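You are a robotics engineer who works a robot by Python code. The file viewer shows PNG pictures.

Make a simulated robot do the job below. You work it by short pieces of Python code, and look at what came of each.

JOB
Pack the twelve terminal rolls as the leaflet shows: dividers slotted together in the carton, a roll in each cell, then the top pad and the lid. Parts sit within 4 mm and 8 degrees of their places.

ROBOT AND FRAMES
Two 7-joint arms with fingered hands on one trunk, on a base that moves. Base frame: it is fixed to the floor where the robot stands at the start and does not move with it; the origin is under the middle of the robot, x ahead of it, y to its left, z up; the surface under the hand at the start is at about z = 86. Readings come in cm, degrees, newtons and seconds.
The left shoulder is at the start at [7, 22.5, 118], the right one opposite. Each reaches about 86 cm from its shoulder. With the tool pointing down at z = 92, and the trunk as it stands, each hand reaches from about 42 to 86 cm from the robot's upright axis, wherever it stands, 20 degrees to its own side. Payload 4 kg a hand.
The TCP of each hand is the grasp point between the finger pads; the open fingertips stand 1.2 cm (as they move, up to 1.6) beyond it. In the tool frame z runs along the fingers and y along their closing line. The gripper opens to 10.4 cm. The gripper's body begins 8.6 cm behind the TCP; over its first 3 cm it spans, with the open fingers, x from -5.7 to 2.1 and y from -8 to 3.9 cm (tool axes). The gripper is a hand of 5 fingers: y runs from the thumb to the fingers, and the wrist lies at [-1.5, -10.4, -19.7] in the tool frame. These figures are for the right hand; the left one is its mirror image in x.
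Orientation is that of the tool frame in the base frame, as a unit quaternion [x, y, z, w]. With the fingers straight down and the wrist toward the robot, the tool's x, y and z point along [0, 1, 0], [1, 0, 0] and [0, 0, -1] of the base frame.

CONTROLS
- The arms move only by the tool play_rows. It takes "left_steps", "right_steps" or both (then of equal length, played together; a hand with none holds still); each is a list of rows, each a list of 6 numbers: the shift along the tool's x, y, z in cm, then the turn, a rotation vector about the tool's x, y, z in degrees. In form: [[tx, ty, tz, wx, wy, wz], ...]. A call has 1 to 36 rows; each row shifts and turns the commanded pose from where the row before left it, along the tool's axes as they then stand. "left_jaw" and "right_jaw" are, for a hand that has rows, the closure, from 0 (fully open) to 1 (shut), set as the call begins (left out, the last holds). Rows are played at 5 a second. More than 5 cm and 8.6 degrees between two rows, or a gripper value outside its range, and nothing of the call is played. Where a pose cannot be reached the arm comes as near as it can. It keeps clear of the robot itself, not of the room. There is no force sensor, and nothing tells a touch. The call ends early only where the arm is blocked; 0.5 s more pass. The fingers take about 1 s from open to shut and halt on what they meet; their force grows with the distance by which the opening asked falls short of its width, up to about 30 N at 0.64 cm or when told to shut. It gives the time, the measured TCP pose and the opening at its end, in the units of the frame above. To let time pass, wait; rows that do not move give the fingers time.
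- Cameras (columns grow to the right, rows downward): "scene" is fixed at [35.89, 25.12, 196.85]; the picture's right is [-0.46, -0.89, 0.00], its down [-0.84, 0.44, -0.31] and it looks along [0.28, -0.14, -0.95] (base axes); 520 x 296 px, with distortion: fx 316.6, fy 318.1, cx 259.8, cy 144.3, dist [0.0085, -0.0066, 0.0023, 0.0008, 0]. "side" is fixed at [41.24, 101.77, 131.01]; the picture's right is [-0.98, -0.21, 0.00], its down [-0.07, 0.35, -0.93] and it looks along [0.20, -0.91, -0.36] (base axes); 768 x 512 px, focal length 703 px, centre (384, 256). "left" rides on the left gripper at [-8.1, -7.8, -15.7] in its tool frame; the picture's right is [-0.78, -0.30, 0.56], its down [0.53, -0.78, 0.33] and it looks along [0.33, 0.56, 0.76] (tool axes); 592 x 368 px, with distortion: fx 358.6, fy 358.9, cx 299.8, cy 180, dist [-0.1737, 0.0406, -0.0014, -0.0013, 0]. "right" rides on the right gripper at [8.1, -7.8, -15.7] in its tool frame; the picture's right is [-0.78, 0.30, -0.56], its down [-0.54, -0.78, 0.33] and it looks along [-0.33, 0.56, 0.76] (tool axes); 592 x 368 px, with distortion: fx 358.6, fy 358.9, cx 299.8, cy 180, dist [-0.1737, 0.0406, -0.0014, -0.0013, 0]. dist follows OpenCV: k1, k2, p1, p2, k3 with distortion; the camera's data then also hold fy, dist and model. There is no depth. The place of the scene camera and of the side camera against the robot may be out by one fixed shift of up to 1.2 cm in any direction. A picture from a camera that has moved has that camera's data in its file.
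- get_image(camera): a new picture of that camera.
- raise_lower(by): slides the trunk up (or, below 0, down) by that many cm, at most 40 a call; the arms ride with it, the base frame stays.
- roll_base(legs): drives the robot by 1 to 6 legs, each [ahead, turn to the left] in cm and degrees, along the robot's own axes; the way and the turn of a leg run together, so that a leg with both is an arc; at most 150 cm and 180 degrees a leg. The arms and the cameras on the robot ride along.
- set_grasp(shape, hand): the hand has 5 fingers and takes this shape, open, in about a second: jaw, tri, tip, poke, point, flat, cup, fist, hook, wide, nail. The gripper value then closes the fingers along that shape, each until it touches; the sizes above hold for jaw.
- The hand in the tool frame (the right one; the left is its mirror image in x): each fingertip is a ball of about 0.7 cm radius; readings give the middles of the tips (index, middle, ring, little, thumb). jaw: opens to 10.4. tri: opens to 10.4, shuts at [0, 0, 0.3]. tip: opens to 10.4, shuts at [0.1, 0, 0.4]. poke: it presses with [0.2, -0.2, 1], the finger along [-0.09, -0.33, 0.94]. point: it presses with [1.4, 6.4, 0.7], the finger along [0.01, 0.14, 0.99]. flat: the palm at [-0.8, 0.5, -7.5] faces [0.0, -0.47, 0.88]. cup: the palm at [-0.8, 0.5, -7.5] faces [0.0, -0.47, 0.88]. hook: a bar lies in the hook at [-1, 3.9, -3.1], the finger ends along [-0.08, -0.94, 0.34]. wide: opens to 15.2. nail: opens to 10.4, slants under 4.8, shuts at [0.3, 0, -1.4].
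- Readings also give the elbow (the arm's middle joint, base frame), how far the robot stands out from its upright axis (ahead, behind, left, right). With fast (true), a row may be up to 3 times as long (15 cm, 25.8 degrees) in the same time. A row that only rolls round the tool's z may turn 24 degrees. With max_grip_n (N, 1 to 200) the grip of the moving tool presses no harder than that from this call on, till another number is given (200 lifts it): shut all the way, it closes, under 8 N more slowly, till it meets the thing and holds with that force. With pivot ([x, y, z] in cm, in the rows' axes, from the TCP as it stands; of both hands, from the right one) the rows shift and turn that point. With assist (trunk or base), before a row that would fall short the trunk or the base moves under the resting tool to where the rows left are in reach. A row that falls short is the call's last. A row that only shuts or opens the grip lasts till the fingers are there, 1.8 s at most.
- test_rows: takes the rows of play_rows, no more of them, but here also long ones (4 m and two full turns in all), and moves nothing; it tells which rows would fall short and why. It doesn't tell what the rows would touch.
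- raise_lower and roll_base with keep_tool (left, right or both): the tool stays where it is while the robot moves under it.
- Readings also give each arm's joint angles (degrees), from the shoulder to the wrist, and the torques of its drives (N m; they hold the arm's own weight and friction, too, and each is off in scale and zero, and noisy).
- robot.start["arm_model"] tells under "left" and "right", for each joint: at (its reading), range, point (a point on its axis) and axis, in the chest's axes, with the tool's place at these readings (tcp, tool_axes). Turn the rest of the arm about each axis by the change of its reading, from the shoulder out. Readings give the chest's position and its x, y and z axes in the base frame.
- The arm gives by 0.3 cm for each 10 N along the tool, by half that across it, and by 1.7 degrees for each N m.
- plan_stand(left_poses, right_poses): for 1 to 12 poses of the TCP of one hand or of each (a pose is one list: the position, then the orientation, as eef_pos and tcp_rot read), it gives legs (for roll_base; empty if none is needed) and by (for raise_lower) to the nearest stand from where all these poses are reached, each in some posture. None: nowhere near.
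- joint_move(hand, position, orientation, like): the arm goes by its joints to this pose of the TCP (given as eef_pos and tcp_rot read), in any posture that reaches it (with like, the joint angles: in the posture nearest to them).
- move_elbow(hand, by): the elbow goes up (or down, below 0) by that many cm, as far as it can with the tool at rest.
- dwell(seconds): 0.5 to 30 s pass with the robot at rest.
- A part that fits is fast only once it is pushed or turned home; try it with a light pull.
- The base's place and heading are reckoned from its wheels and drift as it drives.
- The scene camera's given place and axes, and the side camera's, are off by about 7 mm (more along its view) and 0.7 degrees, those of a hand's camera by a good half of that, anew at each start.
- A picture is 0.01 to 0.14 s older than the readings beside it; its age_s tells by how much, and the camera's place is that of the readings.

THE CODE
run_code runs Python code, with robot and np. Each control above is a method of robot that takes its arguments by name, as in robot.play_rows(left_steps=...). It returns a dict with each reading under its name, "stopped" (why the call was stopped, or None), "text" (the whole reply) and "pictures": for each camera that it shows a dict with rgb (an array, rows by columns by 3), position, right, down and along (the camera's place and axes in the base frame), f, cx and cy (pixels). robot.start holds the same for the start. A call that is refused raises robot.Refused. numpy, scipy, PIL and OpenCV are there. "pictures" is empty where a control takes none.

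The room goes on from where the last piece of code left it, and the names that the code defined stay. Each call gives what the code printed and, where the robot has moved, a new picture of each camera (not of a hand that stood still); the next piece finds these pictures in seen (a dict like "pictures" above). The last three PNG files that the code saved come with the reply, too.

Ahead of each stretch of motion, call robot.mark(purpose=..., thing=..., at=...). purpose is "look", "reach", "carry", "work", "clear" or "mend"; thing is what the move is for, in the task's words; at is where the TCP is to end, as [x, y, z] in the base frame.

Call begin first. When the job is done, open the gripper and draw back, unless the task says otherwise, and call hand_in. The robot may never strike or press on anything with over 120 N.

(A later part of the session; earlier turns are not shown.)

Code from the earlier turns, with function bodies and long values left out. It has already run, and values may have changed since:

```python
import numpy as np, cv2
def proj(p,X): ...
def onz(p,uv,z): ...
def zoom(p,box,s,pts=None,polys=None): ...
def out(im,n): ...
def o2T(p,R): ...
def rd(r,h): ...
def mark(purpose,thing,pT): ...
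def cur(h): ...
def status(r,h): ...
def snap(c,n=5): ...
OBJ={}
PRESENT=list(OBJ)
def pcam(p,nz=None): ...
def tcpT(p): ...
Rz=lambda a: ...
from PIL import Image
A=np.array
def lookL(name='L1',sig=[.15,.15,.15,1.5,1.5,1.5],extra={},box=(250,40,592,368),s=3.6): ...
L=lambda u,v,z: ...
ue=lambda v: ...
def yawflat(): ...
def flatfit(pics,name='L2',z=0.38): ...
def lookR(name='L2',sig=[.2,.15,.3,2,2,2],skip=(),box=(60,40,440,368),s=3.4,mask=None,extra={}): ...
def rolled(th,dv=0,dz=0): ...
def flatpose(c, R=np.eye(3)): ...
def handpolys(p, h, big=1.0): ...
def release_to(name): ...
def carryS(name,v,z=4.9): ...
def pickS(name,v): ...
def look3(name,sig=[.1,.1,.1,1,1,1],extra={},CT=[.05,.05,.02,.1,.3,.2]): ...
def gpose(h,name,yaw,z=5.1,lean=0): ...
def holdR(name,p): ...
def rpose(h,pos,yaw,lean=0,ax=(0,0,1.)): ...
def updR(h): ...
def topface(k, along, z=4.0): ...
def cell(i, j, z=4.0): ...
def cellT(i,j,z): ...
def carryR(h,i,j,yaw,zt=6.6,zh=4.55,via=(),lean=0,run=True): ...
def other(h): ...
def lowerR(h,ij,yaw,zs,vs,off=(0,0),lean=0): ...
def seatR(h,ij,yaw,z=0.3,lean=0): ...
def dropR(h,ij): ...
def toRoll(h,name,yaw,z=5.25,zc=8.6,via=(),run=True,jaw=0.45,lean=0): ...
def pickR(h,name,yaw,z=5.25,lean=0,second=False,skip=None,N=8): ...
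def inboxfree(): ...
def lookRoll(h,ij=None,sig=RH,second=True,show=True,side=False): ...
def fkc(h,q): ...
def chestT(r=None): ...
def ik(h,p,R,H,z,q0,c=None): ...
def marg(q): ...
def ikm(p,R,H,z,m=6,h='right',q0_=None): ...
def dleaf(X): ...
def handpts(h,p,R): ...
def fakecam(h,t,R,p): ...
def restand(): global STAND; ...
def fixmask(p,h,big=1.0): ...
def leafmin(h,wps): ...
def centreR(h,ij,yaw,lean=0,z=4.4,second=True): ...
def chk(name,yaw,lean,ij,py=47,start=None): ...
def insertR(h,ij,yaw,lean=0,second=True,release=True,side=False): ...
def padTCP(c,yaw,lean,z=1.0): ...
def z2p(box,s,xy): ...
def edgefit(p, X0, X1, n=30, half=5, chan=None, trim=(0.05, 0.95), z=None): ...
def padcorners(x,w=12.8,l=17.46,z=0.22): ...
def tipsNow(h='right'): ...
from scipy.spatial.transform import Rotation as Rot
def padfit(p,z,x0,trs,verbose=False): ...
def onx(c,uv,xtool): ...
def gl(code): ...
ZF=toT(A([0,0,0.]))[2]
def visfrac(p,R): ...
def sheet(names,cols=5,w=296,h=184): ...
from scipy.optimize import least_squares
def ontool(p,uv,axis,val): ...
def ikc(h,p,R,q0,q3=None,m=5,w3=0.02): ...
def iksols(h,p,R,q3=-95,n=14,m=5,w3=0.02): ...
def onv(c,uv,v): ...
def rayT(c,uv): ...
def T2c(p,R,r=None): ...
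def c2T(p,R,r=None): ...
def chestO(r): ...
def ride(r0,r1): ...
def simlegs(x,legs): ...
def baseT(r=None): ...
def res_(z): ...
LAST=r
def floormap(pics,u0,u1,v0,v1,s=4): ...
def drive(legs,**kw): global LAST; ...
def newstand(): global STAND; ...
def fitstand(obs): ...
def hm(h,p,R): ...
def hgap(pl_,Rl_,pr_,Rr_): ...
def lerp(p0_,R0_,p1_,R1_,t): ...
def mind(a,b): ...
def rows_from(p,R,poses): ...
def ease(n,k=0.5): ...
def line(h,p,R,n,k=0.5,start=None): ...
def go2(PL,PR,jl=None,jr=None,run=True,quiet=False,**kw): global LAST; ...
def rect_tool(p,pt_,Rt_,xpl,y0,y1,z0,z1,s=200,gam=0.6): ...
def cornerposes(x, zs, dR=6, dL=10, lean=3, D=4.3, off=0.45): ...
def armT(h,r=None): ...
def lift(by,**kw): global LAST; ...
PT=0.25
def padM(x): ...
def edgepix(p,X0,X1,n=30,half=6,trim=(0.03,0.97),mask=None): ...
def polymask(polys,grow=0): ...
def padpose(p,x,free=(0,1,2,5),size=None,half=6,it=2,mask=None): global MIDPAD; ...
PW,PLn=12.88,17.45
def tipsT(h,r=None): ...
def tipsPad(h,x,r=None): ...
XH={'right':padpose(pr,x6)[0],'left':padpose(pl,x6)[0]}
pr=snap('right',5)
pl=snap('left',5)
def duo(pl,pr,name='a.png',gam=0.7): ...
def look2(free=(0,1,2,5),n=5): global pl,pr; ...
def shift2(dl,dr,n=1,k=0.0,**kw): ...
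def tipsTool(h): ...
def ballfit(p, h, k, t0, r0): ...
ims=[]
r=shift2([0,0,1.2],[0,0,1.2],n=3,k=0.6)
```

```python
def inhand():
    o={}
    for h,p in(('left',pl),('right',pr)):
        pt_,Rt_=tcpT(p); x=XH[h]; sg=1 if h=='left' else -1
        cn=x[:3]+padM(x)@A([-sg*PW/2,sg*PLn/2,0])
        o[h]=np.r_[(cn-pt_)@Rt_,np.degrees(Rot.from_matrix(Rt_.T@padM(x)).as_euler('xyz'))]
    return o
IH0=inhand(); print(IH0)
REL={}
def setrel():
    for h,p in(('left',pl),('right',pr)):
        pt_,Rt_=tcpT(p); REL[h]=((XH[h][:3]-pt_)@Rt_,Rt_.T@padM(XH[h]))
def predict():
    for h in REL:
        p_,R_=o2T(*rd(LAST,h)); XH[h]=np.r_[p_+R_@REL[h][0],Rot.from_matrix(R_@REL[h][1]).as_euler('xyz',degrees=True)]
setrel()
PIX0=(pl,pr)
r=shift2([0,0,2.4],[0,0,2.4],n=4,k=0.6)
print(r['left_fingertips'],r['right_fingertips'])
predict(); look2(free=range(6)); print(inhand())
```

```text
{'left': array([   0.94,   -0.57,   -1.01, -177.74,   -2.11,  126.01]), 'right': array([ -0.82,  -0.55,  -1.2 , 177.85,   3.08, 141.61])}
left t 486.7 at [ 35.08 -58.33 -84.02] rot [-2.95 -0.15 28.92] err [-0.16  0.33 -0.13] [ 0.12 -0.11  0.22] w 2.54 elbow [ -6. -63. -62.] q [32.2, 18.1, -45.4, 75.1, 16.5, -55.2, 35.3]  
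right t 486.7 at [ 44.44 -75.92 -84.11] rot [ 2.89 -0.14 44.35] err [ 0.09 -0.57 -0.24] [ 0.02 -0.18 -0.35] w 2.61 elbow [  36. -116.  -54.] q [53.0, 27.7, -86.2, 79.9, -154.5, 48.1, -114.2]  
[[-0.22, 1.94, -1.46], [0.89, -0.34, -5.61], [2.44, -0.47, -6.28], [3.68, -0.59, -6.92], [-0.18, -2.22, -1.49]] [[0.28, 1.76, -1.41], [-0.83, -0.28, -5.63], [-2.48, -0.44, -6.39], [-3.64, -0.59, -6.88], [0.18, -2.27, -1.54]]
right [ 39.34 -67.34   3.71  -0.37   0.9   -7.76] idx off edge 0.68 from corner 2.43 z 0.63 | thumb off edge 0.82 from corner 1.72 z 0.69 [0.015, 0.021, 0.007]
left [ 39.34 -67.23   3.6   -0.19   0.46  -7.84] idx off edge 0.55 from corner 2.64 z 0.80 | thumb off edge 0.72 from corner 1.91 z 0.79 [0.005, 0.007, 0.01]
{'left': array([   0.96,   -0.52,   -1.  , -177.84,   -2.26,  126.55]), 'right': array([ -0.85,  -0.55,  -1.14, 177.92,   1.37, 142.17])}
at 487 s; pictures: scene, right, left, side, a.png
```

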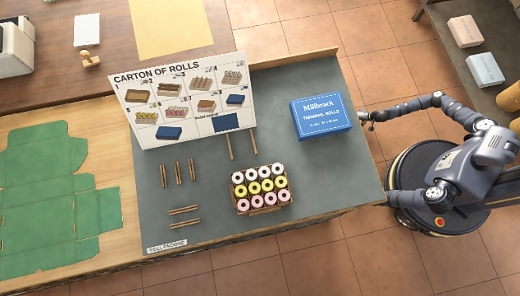

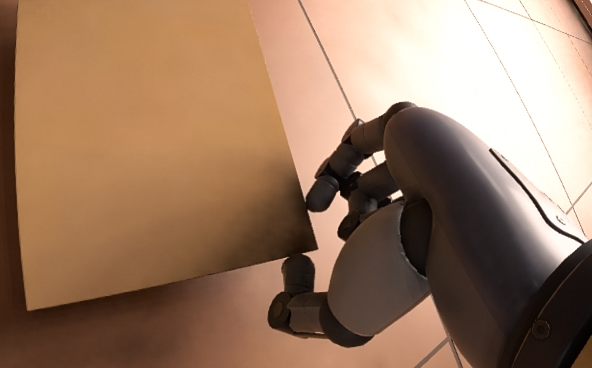

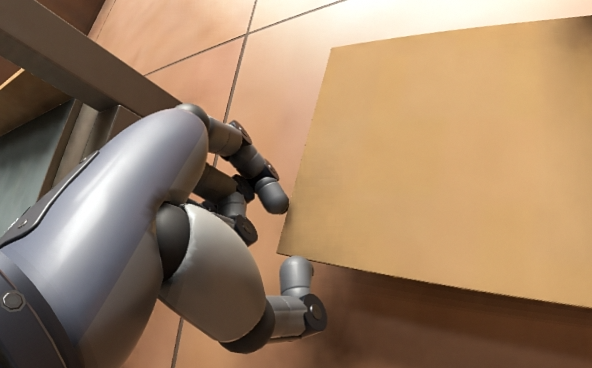

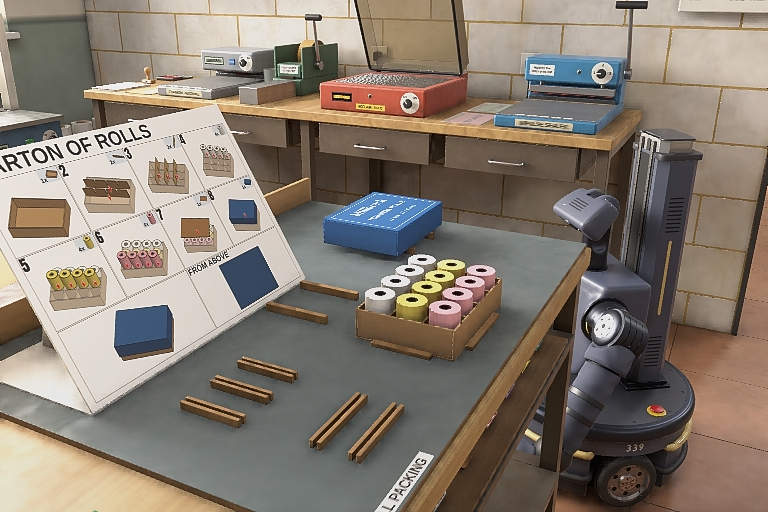

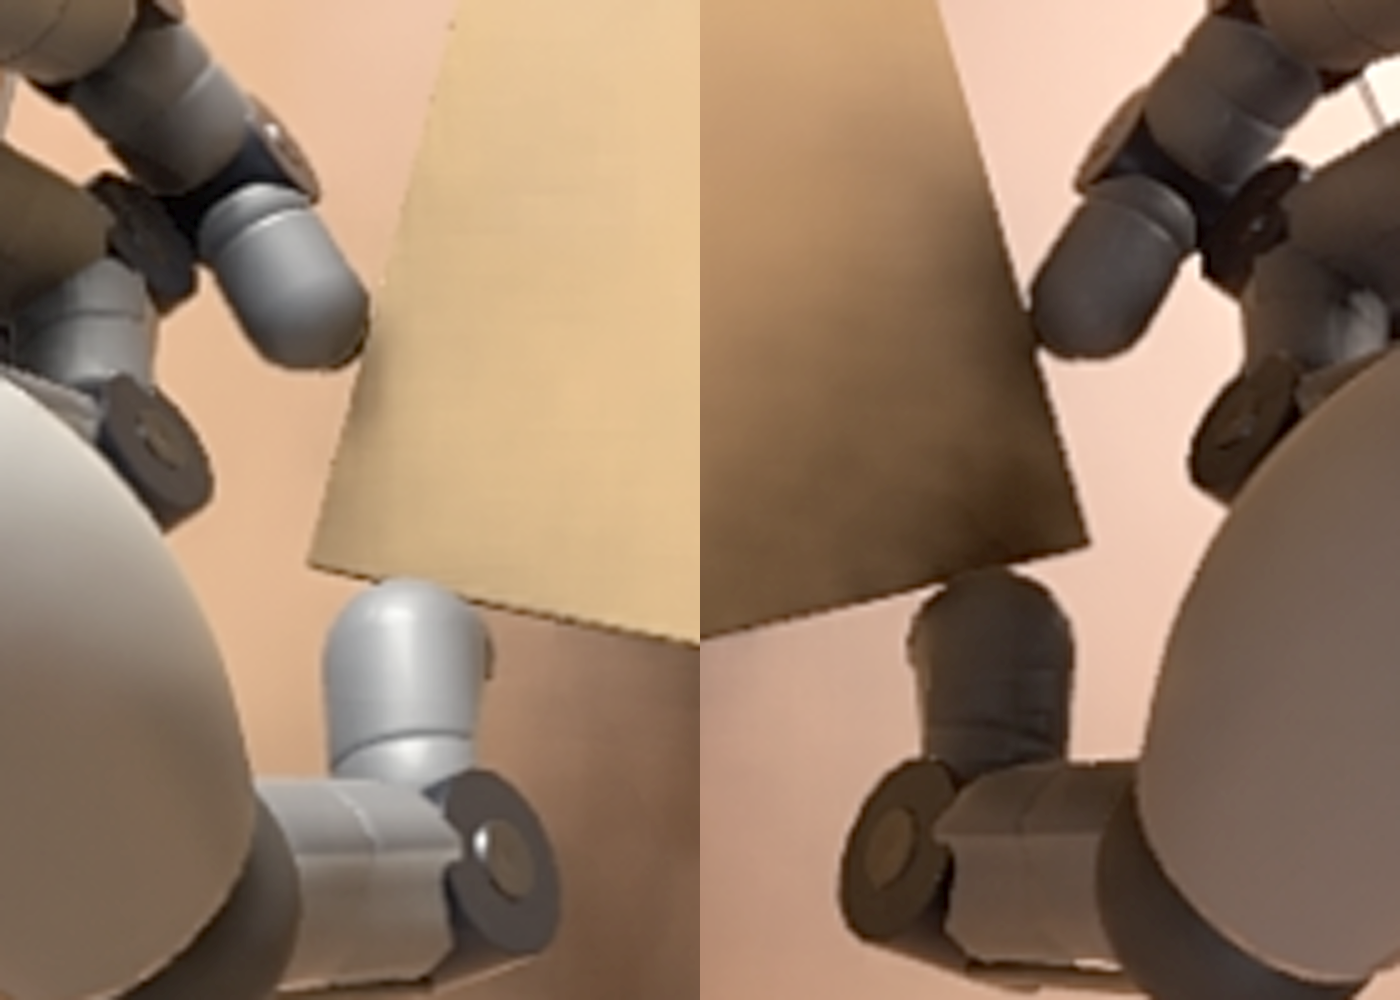

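```python
def cornerpix():
    # where the held corners sit in the two pictures (a drift here is creep)
    o=[]
    for h,p in(('left',pl),('right',pr)):
        x=XH[h]; sg=1 if h=='left' else -1
        o.append(A(proj(pcam(p),x[:3]+padM(x)@A([-sg*PW/2,sg*PLn/2,0]))).ravel())
    return np.round(o,1)
setrel(); print(cornerpix())
mark('mend','top pad',cur('right')[0]+A([0,0,93]))
r=lift(40)
predict(); look2(free=range(6)); print(inhand(),cornerpix())
```

```text
[[275.6 252.1]
 [318.3 249. ]]
stopped: None t 492.0 [-40.6, 53.4]
left t 492.0 at [ 35.12 -58.37 -44.21] rot [-3.02 -0.07 28.92] err [-0.13  0.22 -0.11] [ 0.02 -0.07  0.21] w 2.53 elbow [ -6. -63. -22.] q [32.7, 18.6, -46.3, 75.4, 17.0, -55.4, 35.9]  
right t 492.0 at [ 44.52 -75.78 -44.11] rot [ 2.93  0.01 44.35] err [ 0.17 -0.5  -0.04] [-0.05 -0.04 -0.35] w 2.6 elbow [  36. -116.  -14.] q [52.9, 27.8, -85.8, 80.2, -154.4, 48.5, -114.5]  
right [ 39.49 -67.29  43.91  -0.33   4.85  -7.62] idx off edge 0.56 from corner 2.49 z 0.91 | thumb off edge 0.75 from corner 1.84 z 0.81 [0.015, 0.027, 0.008]
left [ 39.38 -67.31  43.6   -0.03   0.8   -7.77] idx off edge 0.60 from corner 2.65 z 0.57 | thumb off edge 0.71 from corner 1.85 z 0.54 [0.004, 0.005, 0.016]
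{'left': array([   0.94,   -0.53,   -1.04, -177.73,   -2.53,  126.48]), 'right': array([ -0.94,  -0.51,  -1.02, 178.  ,  -2.49, 142.22])} [[275.6 251.9]
 [318.4 249.6]]
at 492 s; pictures: scene, right, left, side, a.png
```

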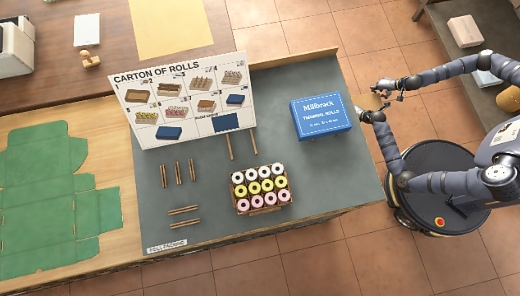

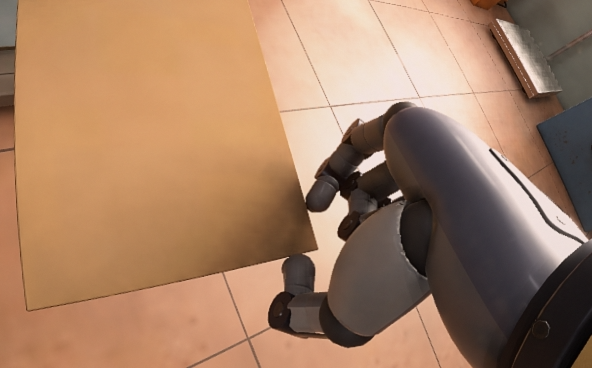

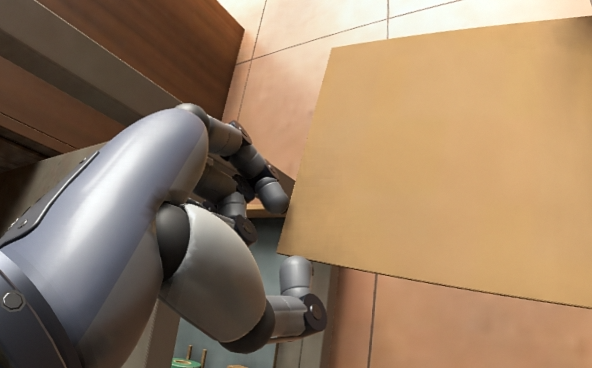

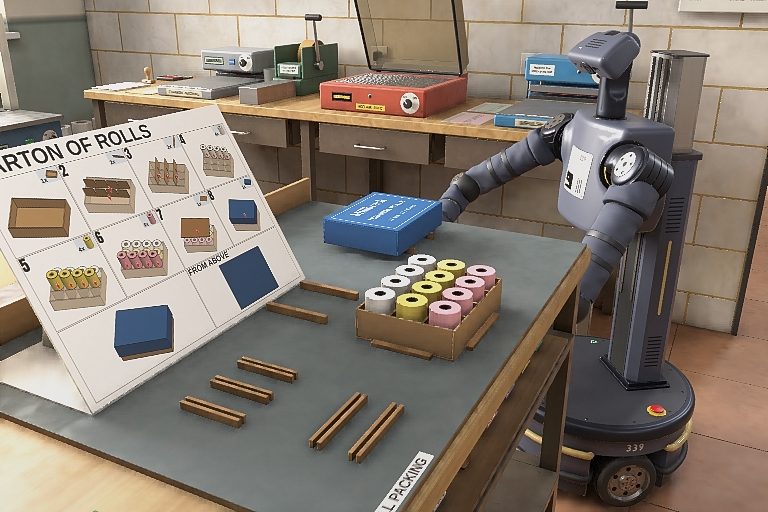

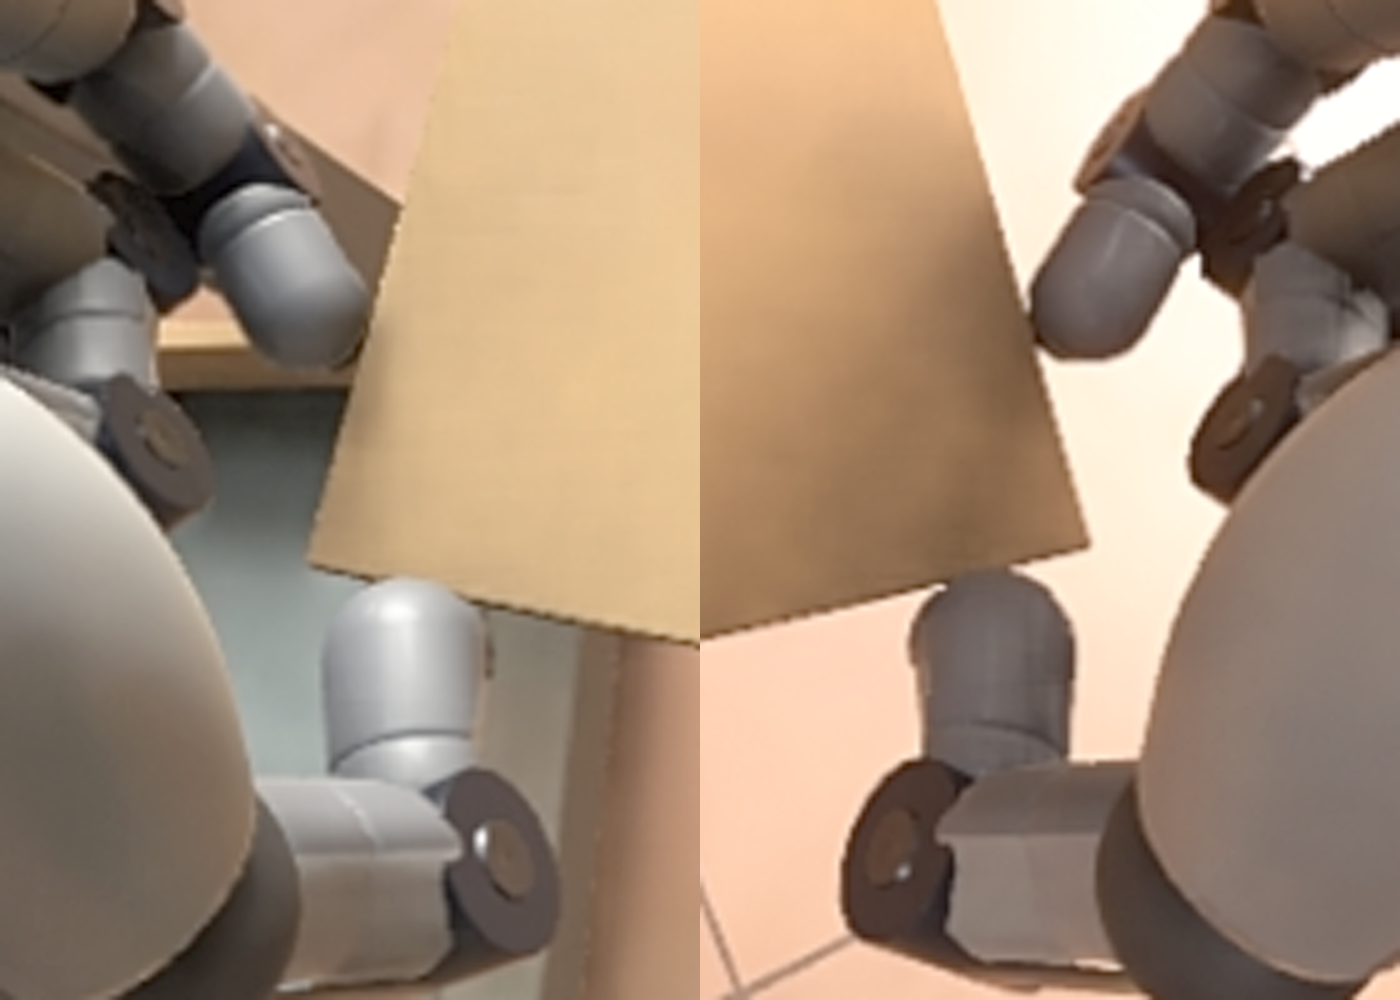

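```python
r=lift(40)
if not r['stopped'] and r['left_gripper_width']>2 and r['right_gripper_width']>2:
    r=lift(13.0)
predict()
for h in XH: XH[h][3:5]=0
look2(); print(inhand(),cornerpix())
print(XH, baseT())
```

```text
stopped: None t 497.3 [-80.6, 13.4]
left t 497.3 at [ 35.13 -58.38  -4.05] rot [-3.03 -0.06 29.01] err [-0.11  0.41 -0.2 ] [ 0.01 -0.07  0.3 ] w 2.53 elbow [ -6. -63.  18.] q [32.7, 18.6, -46.4, 75.3, 17.0, -55.3, 36.1]  
right t 497.3 at [ 44.4  -75.89  -4.2 ] rot [ 2.93  0.01 44.51] err [ 0.05 -0.42 -0.37] [-0.06 -0.05 -0.19] w 2.47 elbow [  36. -116.   26.] q [53.0, 27.7, -86.1, 80.0, -154.4, 48.3, -114.4]  
stopped: None t 499.4 [-93.6, 0.4]
left t 499.4 at [ 35.11 -58.34   8.85] rot [-3.02 -0.07 28.92] err [-0.18  0.47 -0.15] [ 0.02 -0.08  0.21] w 2.53 elbow [ -6. -63.  31.] q [32.6, 18.6, -46.2, 75.4, 17.0, -55.4, 35.9]  
right t 499.4 at [ 44.43 -75.86   8.81] rot [ 2.93  0.01 44.51] err [ 0.04 -0.36 -0.22] [-0.04 -0.05 -0.19] w 2.55 elbow [  36. -116.   39.] q [53.0, 27.8, -85.9, 80.2, -154.4, 48.3, -114.5]  
right [ 39.43 -67.26  96.52   0.     0.    -7.7 ] idx off edge 0.71 from corner 2.37 z 0.71 | thumb off edge 0.78 from corner 1.71 z 0.70 [0.023, 0.027, 0.012]
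left [ 39.3  -67.15  96.46   0.     0.    -8.  ] idx off edge 0.47 from corner 2.70 z 0.81 | thumb off edge 0.65 from corner 2.00 z 0.84 [0.017, 0.018, 0.044]
{'left': array([   1.03,   -0.38,   -0.76, -177.7 ,   -1.63,  126.77]), 'right': array([ -0.84,  -0.56,  -1.08, 178.33,   2.39, 142.22])} [[276.6 251.1]
 [317.5 249.3]]
{'right': array([ 39.43, -67.26,   9.82,   0.  ,   0.  ,  -7.7 ]), 'left': array([ 39.3 , -67.15,   9.76,   0.  ,   0.  ,  -8.  ])} [  -8.21 -103.01   35.3 ]
at 499 s; pictures: scene, right, left, side, a.png
```

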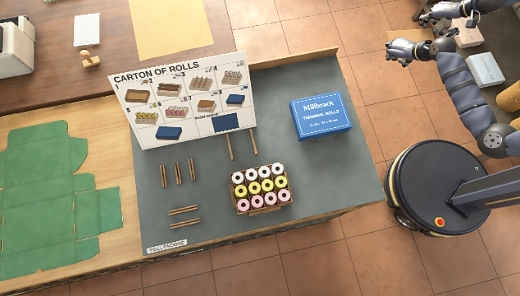

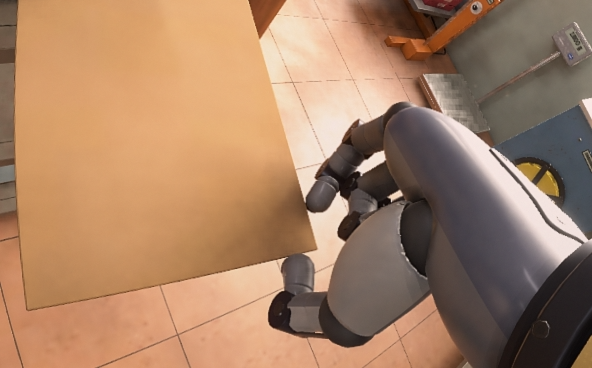

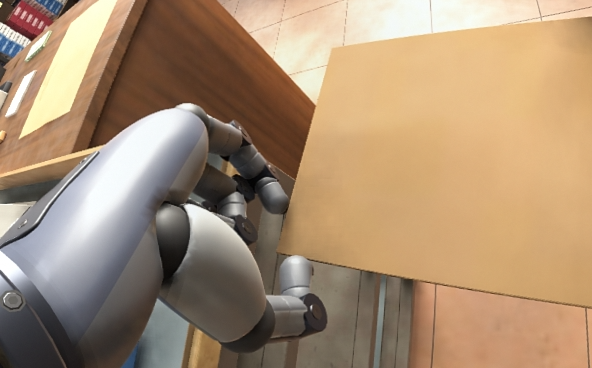

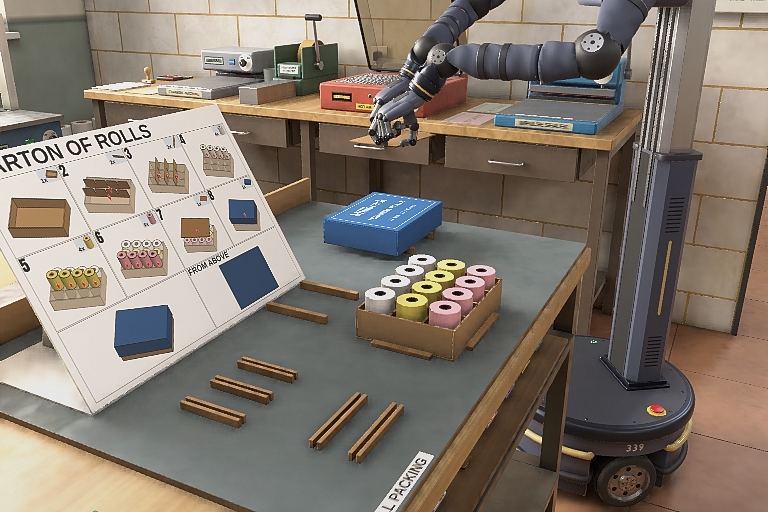

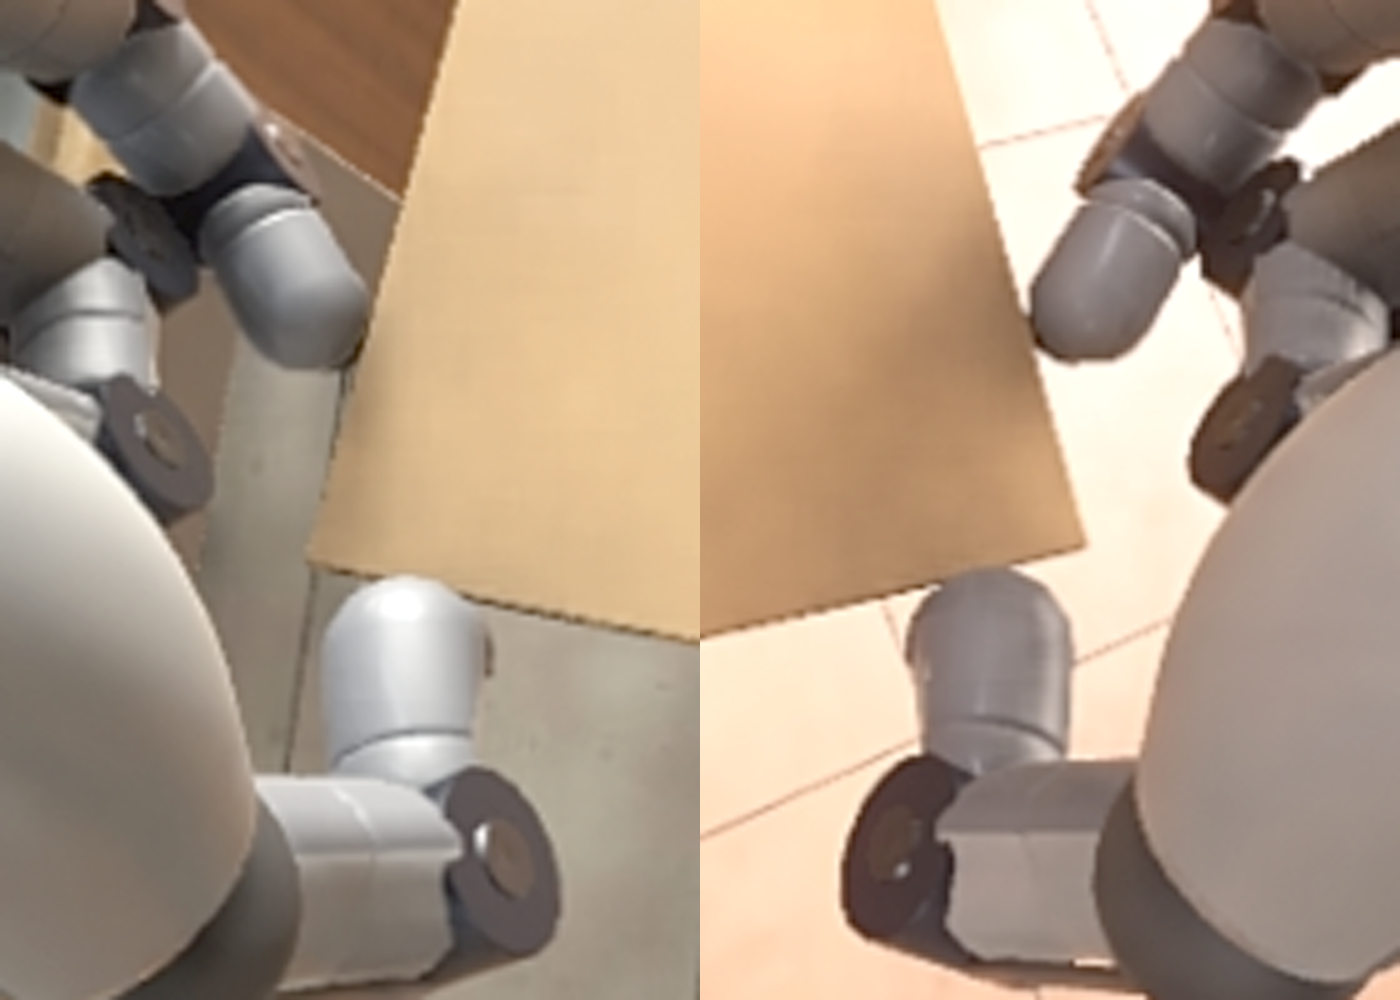

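```python
setrel()
x_=baseT(); xp=(XH['left']+XH['right'])/2
rel=Rz(-x_[2])[:2,:2]@(xp[:2]-x_[:2]); Hf=0.2-(xp[5]-x_[2])
goal=np.r_[A([0.07,-0.03])-Rz(Hf)[:2,:2]@(rel+A([1.8,0])),Hf]; print(rel,goal)
def res2(z): return simlegs(x_,[[0,z[0]],[z[1],0],[np.radians(x_[2]+z[0]-goal[2])*26,goal[2]-x_[2]-z[0]]])[:2]-goal[:2]
z_=least_squares(res2,[115,36]).x
legs=[[0,round(z_[0],1)],[round(z_[1],1),0],[round(np.radians(x_[2]+z_[0]-goal[2])*26,1),round(goal[2]-x_[2]-z_[0],1)]]
print(legs,simlegs(x_,legs[:2]),simlegs(x_,legs))
mark('carry','top pad',A([5.3,-7.9,8.8]))
r=drive(legs)
predict(); look2(); print(inhand(),cornerpix()); print(XH)
ps=snap('scene',5); pd_=snap('side',5)
out(zoom(ps,(200,130,330,250),8),'b.png'); out(zoom(pd_,(300,180,560,380),5),'c.png')
```

```text
[59.52  1.72] [-43.33 -43.38  43.35]
[[0, np.float64(113.7)], [np.float64(35.8), 0], [np.float64(47.9), np.float64(-105.6)]] [-38.9  -84.57 149.  ] [-43.38 -43.41  43.4 ]
stopped: None t 511.6 base [-41.88 -41.82  40.2 ] [66.0, 27.0, 39.5, 42.9]
right [ 2.56 -1.65 96.9   0.11 -0.13 -1.07] idx off edge -0.63 from corner 1.07 z 0.64 | thumb off edge -0.12 from corner 1.11 z 0.66 [0.114, 0.028, 0.068]
left [ 2.65 -2.87 96.69 -0.02 -0.06 -3.41] idx off edge -0.00 from corner 1.64 z 0.82 | thumb off edge -0.66 from corner 0.51 z 0.94 [0.113, 0.079, 0.101]
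{'left': array([   0.6 ,   -0.85,   -0.88, -177.67,   -1.5 ,  127.13]), 'right': array([ -0.68,  -0.  ,  -1.15, 178.3 ,   2.4 , 140.58])} [[284.  254.9]
 [318.7 238.3]]
{'right': array([ 2.56, -1.65, 10.2 ,  0.11, -0.13, -1.07]), 'left': array([ 2.65, -2.87,  9.99, -0.02, -0.06, -3.41])}
at 512 s; pictures: scene, right, left, side, a.png, b.png, c.png
```

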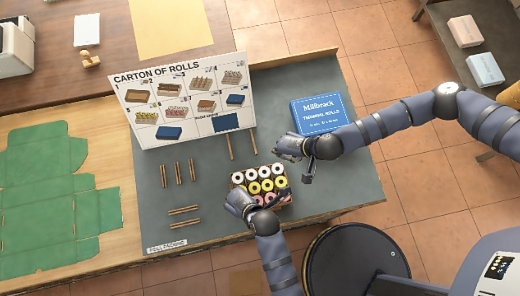

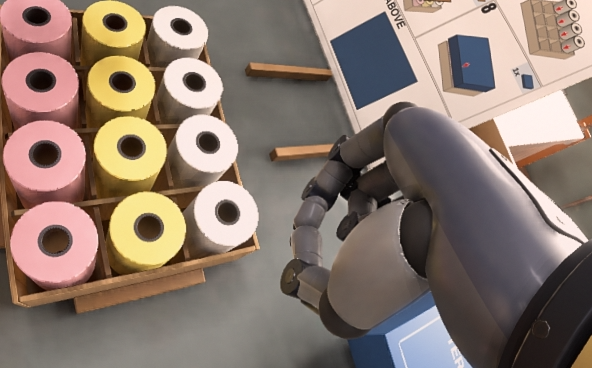

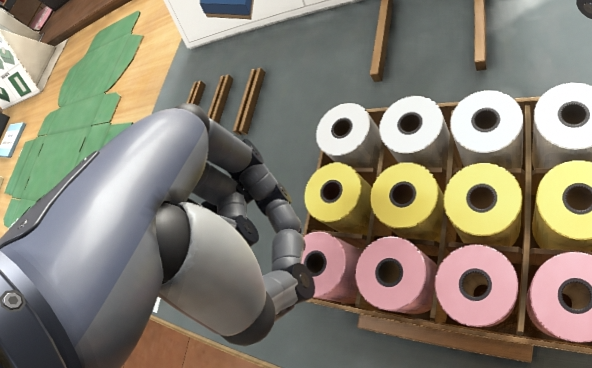

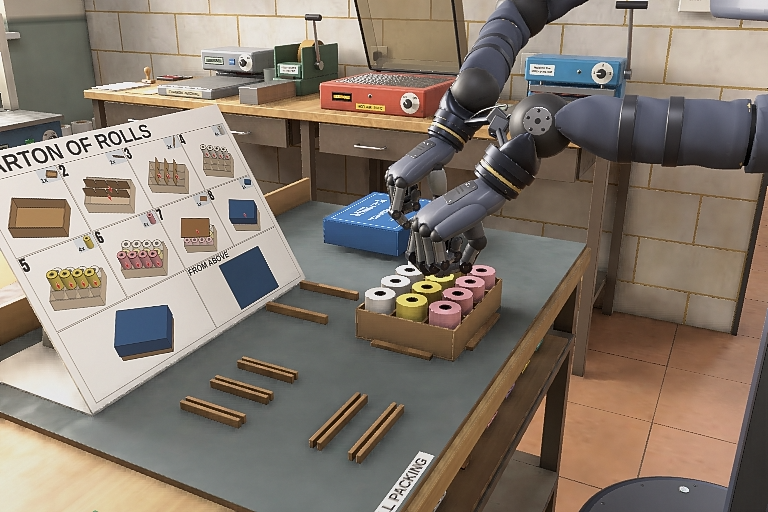

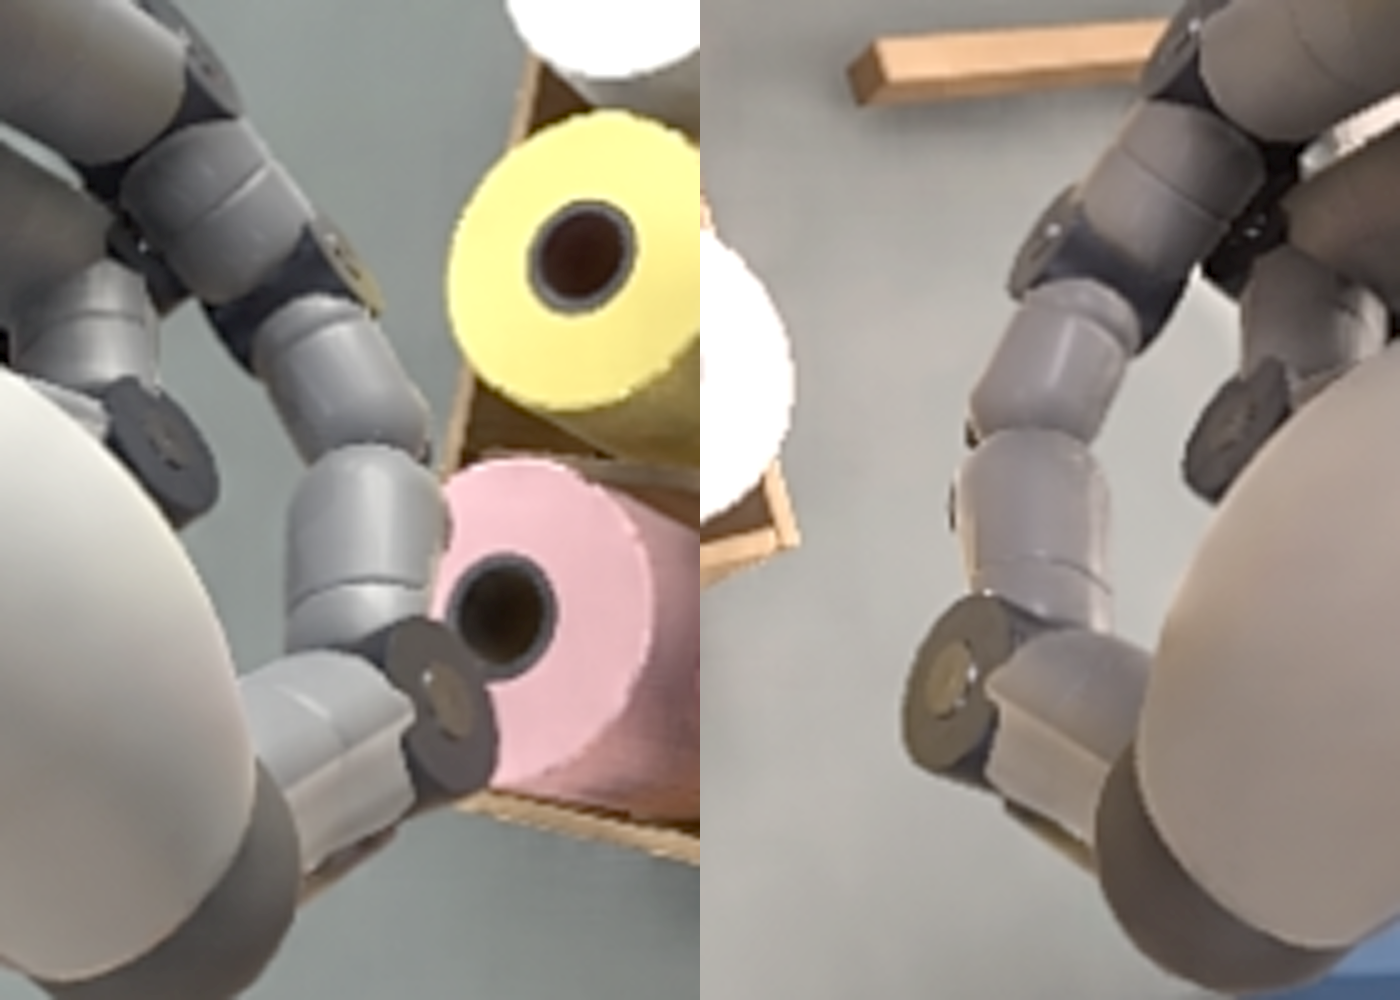

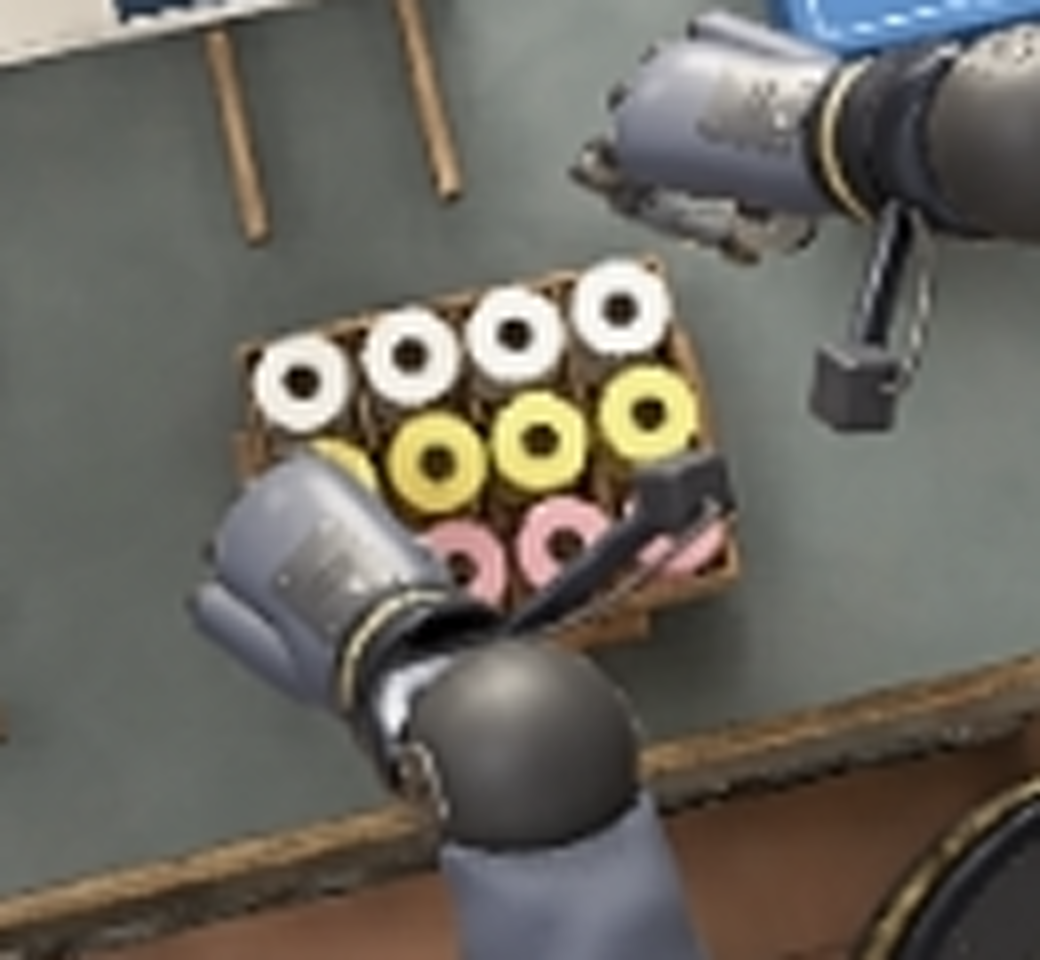

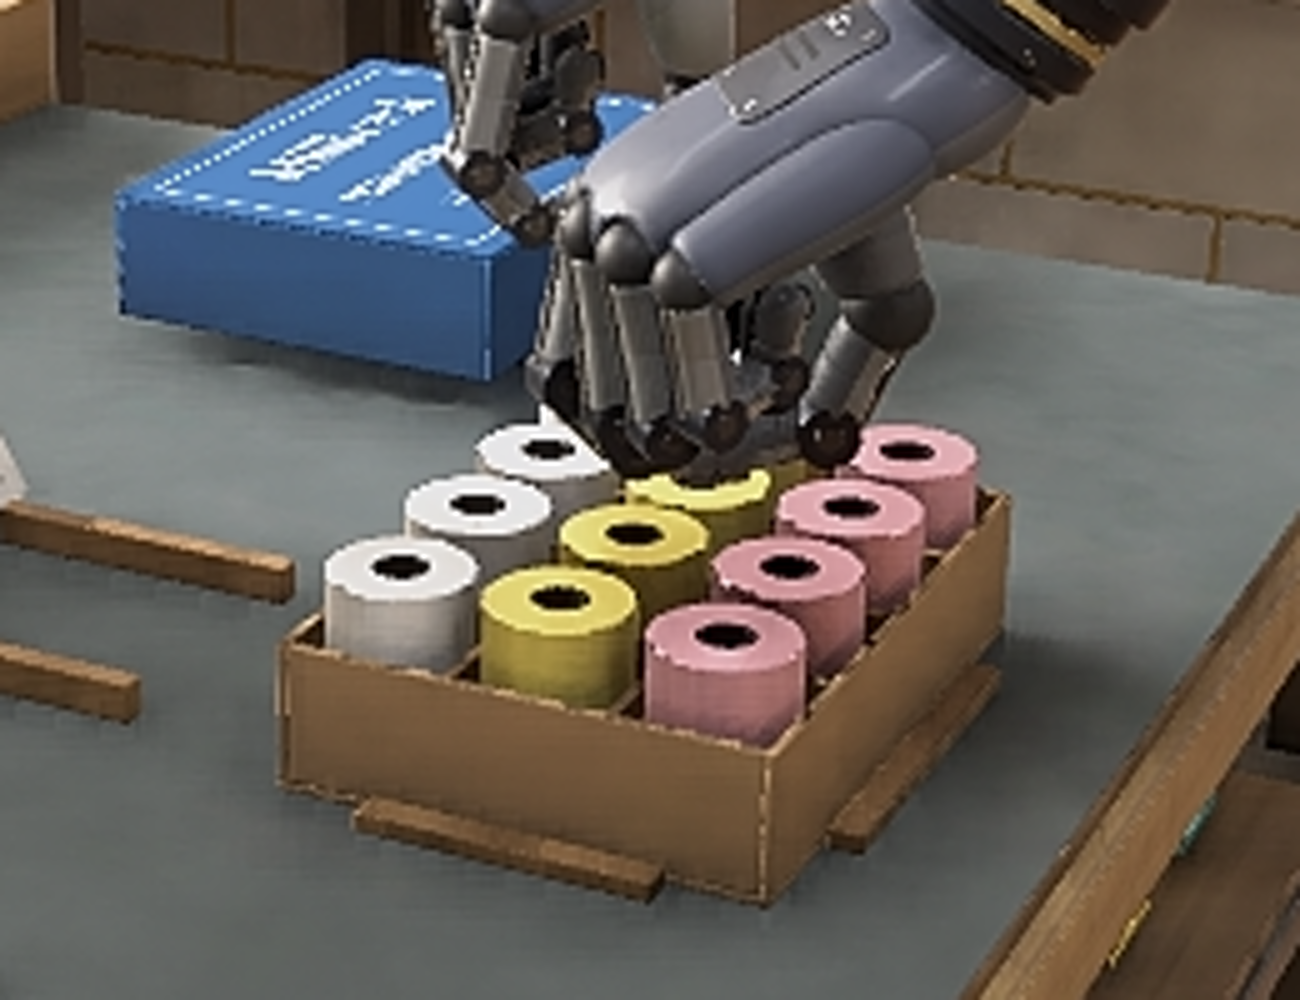

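```python
print(r['left_gripper_width'],r['right_gripper_width'],r['left_fingertips'],r['right_fingertips'])
status(r,'left'); status(r,'right')
ps=snap('scene',9)
out(zoom(ps,(190,230,330,296),9),'a.png')
ms_=floormap([ps],-60,0,-40,60,s=10); Image.fromarray(ms_[0]).save('b.png')
```

```text
0.0 0.0 [[-0.38, 0.42, -1.4], [0.78, -0.39, -5.64], [2.47, -0.64, -6.34], [3.57, -0.69, -6.81], [-0.2, -0.67, -1.53]] [[0.5, 0.36, -1.43], [-0.73, -0.33, -5.63], [-2.52, -0.65, -6.34], [-3.58, -0.62, -6.88], [0.27, -0.68, -1.45]]
left t 511.6 at [-2.14  6.15  9.14] rot [-2.87  0.03 33.5 ] err [0.09 0.2  0.13] [ 0.09  0.11 -0.33] w 0.0 elbow [-41.  -1.  31.] q [32.8, 18.2, -46.3, 75.4, 16.9, -55.8, 35.6]  
right t 511.6 at [ 8.32 -9.96  9.14] rot [ 2.87 -0.02 49.64] err [-0.01 -0.11  0.11] [-0.07 -0.1  -0.19] w 0.0 elbow [  6. -50.  39.] q [53.2, 27.4, -85.9, 80.2, -154.3, 48.8, -114.3]
at 512 s; pictures: a.png, b.png
```

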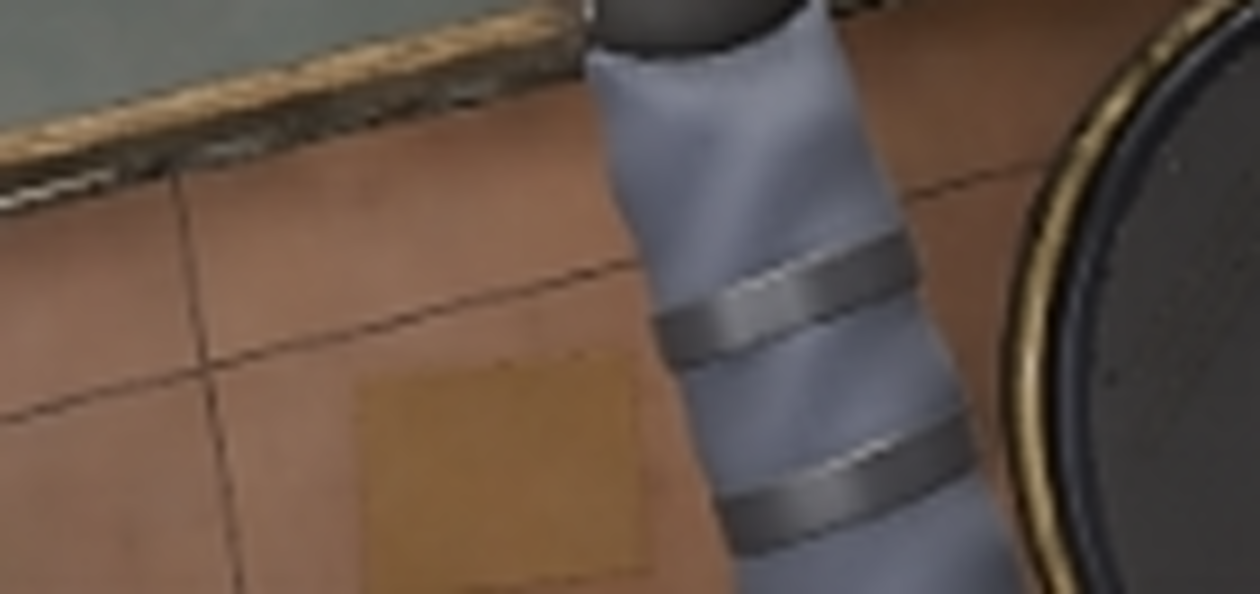

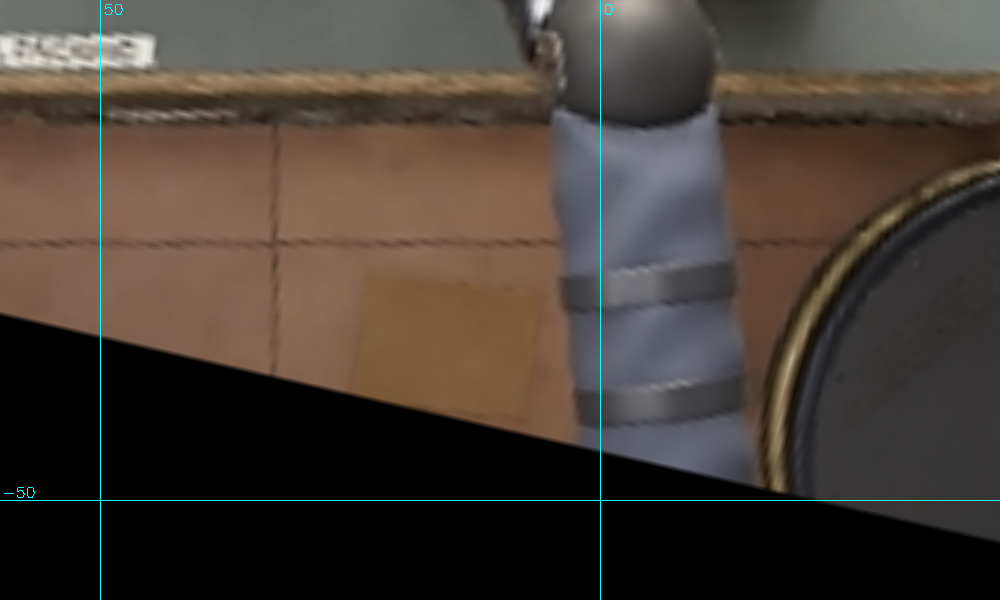

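```python
ROLLS=[n for n in PRESENT if n[0] in 'WYP']
RP0={n:OBJ[n][1][:2].copy() for n in ROLLS}; print({n:np.round(v,2) for n,v in RP0.items()})
def nearest(u,v): return min(RP0.values(),key=lambda q:np.hypot(q[0]-u,q[1]-v))
newstand()
ZR=5.87
fitstand([(pr,xy,np.r_[nearest(*q),ZR]) for xy,q in [((54,241),(-4.5,-6.85)),((227,213),(4.5,-6.85)),((181,27),(4.5,6.85)),((114,21),(0,6.85))]]+[(pl,xy,np.r_[nearest(*q),ZR]) for xy,q in [((341,127),(4.5,6.85)),((315,264),(-4.5,6.85)),((475,285),(-4.5,-2.28))]])
print(baseT())
x6=A([-34.6,15.5,ZF+PT,0,0,-7.]); 
c=pcam(ps)
print([np.round(onz(c,z2p((190,230),9,xy),ZF+PT),1) for xy in [(358,378),(635,350),(652,570)]], onz(c,z2p((190,230),9,(205,370)),ZF))
PAD2=A([-34.6,15.4,-7.0])
for dl,ln in ((12,0),(14,0),(14,-1),(16,-1)):
    G_=cornerposes(PAD2,ZF,dR=dl,dL=dl,lean=ln,D=5.1,off=0.62); print(dl,ln,hgap(*G_['left'],*G_['right']))
def icr_arc(C0,H0,P0,P1):
    n=A([np.sin(np.radians(H0)),-np.cos(np.radians(H0))]); d=A(P1)-A(P0); m=(A(P1)+A(P0))/2
    R=((m-C0)@d)/(n@d); I=C0+R*n
    a=np.degrees(np.arctan2(*(A(P1)-I)[::-1])-np.arctan2(*(A(P0)-I)[::-1])); return [abs(np.radians(a))*R,a]
for H0 in (42,48):
    C0=PAD2[:2]-57*A([np.cos(np.radians(H0)),np.sin(np.radians(H0))]); arc=icr_arc(C0,H0,PAD2[:2],[0,0]); print('H0',H0,C0,arc,simlegs(np.r_[C0,H0],[arc]))
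    for rot in (0,0.5,1):
        y=PAD2[2]+rot*(7.2-arc[1])
        G_=cornerposes([PAD2[0],PAD2[1],y],ZF+3.5*(rot>0),dR=14,dL=14,lean=-1,D=5.1,off=0.62)
        for h in G_:
            pc=Rz(-H0)@(G_[h][0]-np.r_[C0,ZF+51]); Rc=Rz(-H0)@G_[h][1]
            for q0 in ([A([55,30,-90,80,30,-45,60.])]+([A([55,30,-90,80,-150,45,-120.])] if h=='right' else [])):
                q,e,P=ikc(h,pc,Rc,q0,q3=-86 if h=='right' else -50)
                print('  ',rot,h,np.round(pc),np.round(q),round(e,2),'elbow T',np.round(C0+Rz(H0)[:2,:2]@P[3][:2]))
```

```text
{'W1': array([4.66, 6.78]), 'W2': array([4.71, 2.09]), 'W3': array([ 4.71, -2.38]), 'W4': array([ 4.79, -6.93]), 'Y1': array([ 0.19, -7.06]), 'P1': array([-4.52,  6.76]), 'P2': array([-4.37,  2.11]), 'P3': array([-4.41, -2.41]), 'Y2': array([ 0.1 , -2.35]), 'P4': array([-4.35, -6.99]), 'Y3': array([0.12, 6.65]), 'Y4': array([0.12, 1.99])}
stand 6 [-3.04  1.85  2.73] [-0.06 -0.09  0.1  -0.15  0.06 -0.04  0.02  0.11  0.04  0.14 -0.1   0.02 -0.05  0.01]
[-42.52 -42.44  41.25]
[array([-27. ,  23.1, -86.7]), array([-29.4,   5.5, -86.7]), array([-42. ,   7.3, -86.7])] [-24.39  32.6  -86.95]
12 0 (np.float64(1.5), 15, 15)
14 0 (np.float64(2.2), 15, 15)
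14 -1 (np.float64(1.7), 15, 15)
16 -1 (np.float64(2.4), 15, 15)
H0 42 [-76.96 -22.74] [np.float64(24.0938204038021), np.float64(-29.935156559201555)] [-55.74 -11.91  12.06]
   0 left [ 60.   9. -52.] [ 32.  17. -50.  70.  19. -49.  25.] 0.0 elbow T [-79.  17.]
   0 right [ 55.  -9. -52.] [ 48.  28. -86.  82.  17. -51.  68.] 0.0 elbow T [-31. -30.]
   0 right [ 55.  -9. -52.] [  57.   27. -100.   82. -159.   48. -103.] 0.23 elbow T [-29. -28.]
   0.5 left [ 57.  10. -48.] [ 29.  18. -50.  85.   5. -66.  50.] 0.0 elbow T [-81.  16.]
   0.5 right [ 58.  -9. -48.] [ 54.  30. -86.  79.  37. -39.  39.] 0.0 elbow T [-29. -30.]
   0.5 right [ 58.  -9. -48.] [  54.   30.  -86.   79. -143.   39. -141.] 0.0 elbow T [-29. -30.]
   1 left [ 54.   9. -48.] [ 25.  14. -50.  88.  -7. -80.  68.] 0.0 elbow T [-80.  13.]
   1 right [ 61.  -8. -48.] [ 57.  25. -86.  65.  70. -32.  -7.] 0.0 elbow T [-29. -27.]
   1 right [ 61.  -8. -48.] [  73.   23. -117.   67. -105.   16. -167.] 0.54 elbow T [-27. -23.]
H0 48 [-72.74 -26.96] [np.float64(21.45241732936276), np.float64(-31.975891452290977)] [-54.79 -15.73  16.02]
   0 left [ 61.   9. -52.] [ 34.  17. -50.  67.  26. -46.  15.] 0.0 elbow T [-78.  13.]
   0 right [ 55.  -9. -52.] [ 47.  27. -86.  84.  14. -57.  75.] 0.0 elbow T [-27. -29.]
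   0 right [ 55.  -9. -52.] [  62.   25. -108.   83. -159.   52.  -89.] 0.25 elbow T [-24. -25.]
   0.5 left [ 58.  10. -48.] [ 30.  19. -50.  83.   9. -63.  44.] 0.0 elbow T [-80.  12.]
   0.5 right [ 58.  -9. -48.] [ 53.  30. -86.  82.  31. -43.  48.] 0.0 elbow T [-24. -29.]
   0.5 right [ 58.  -9. -48.] [  53.   30.  -86.   82. -149.   43. -132.] 0.0 elbow T [-24. -29.]
   1 left [ 55.   9. -48.] [ 26.  15. -50.  87.  -4. -77.  64.] 0.0 elbow T [-80.   9.]
   1 right [ 61.  -9. -48.] [ 57.  27. -86.  69.  62. -32.   4.] 0.0 elbow T [-25. -27.]
   1 right [ 61.  -9. -48.] [  65.   27. -100.   69. -116.   26. -167.] 0.15 elbow T [-23. -25.]
at 512 s; pictures: none, as the robot has not moved
```

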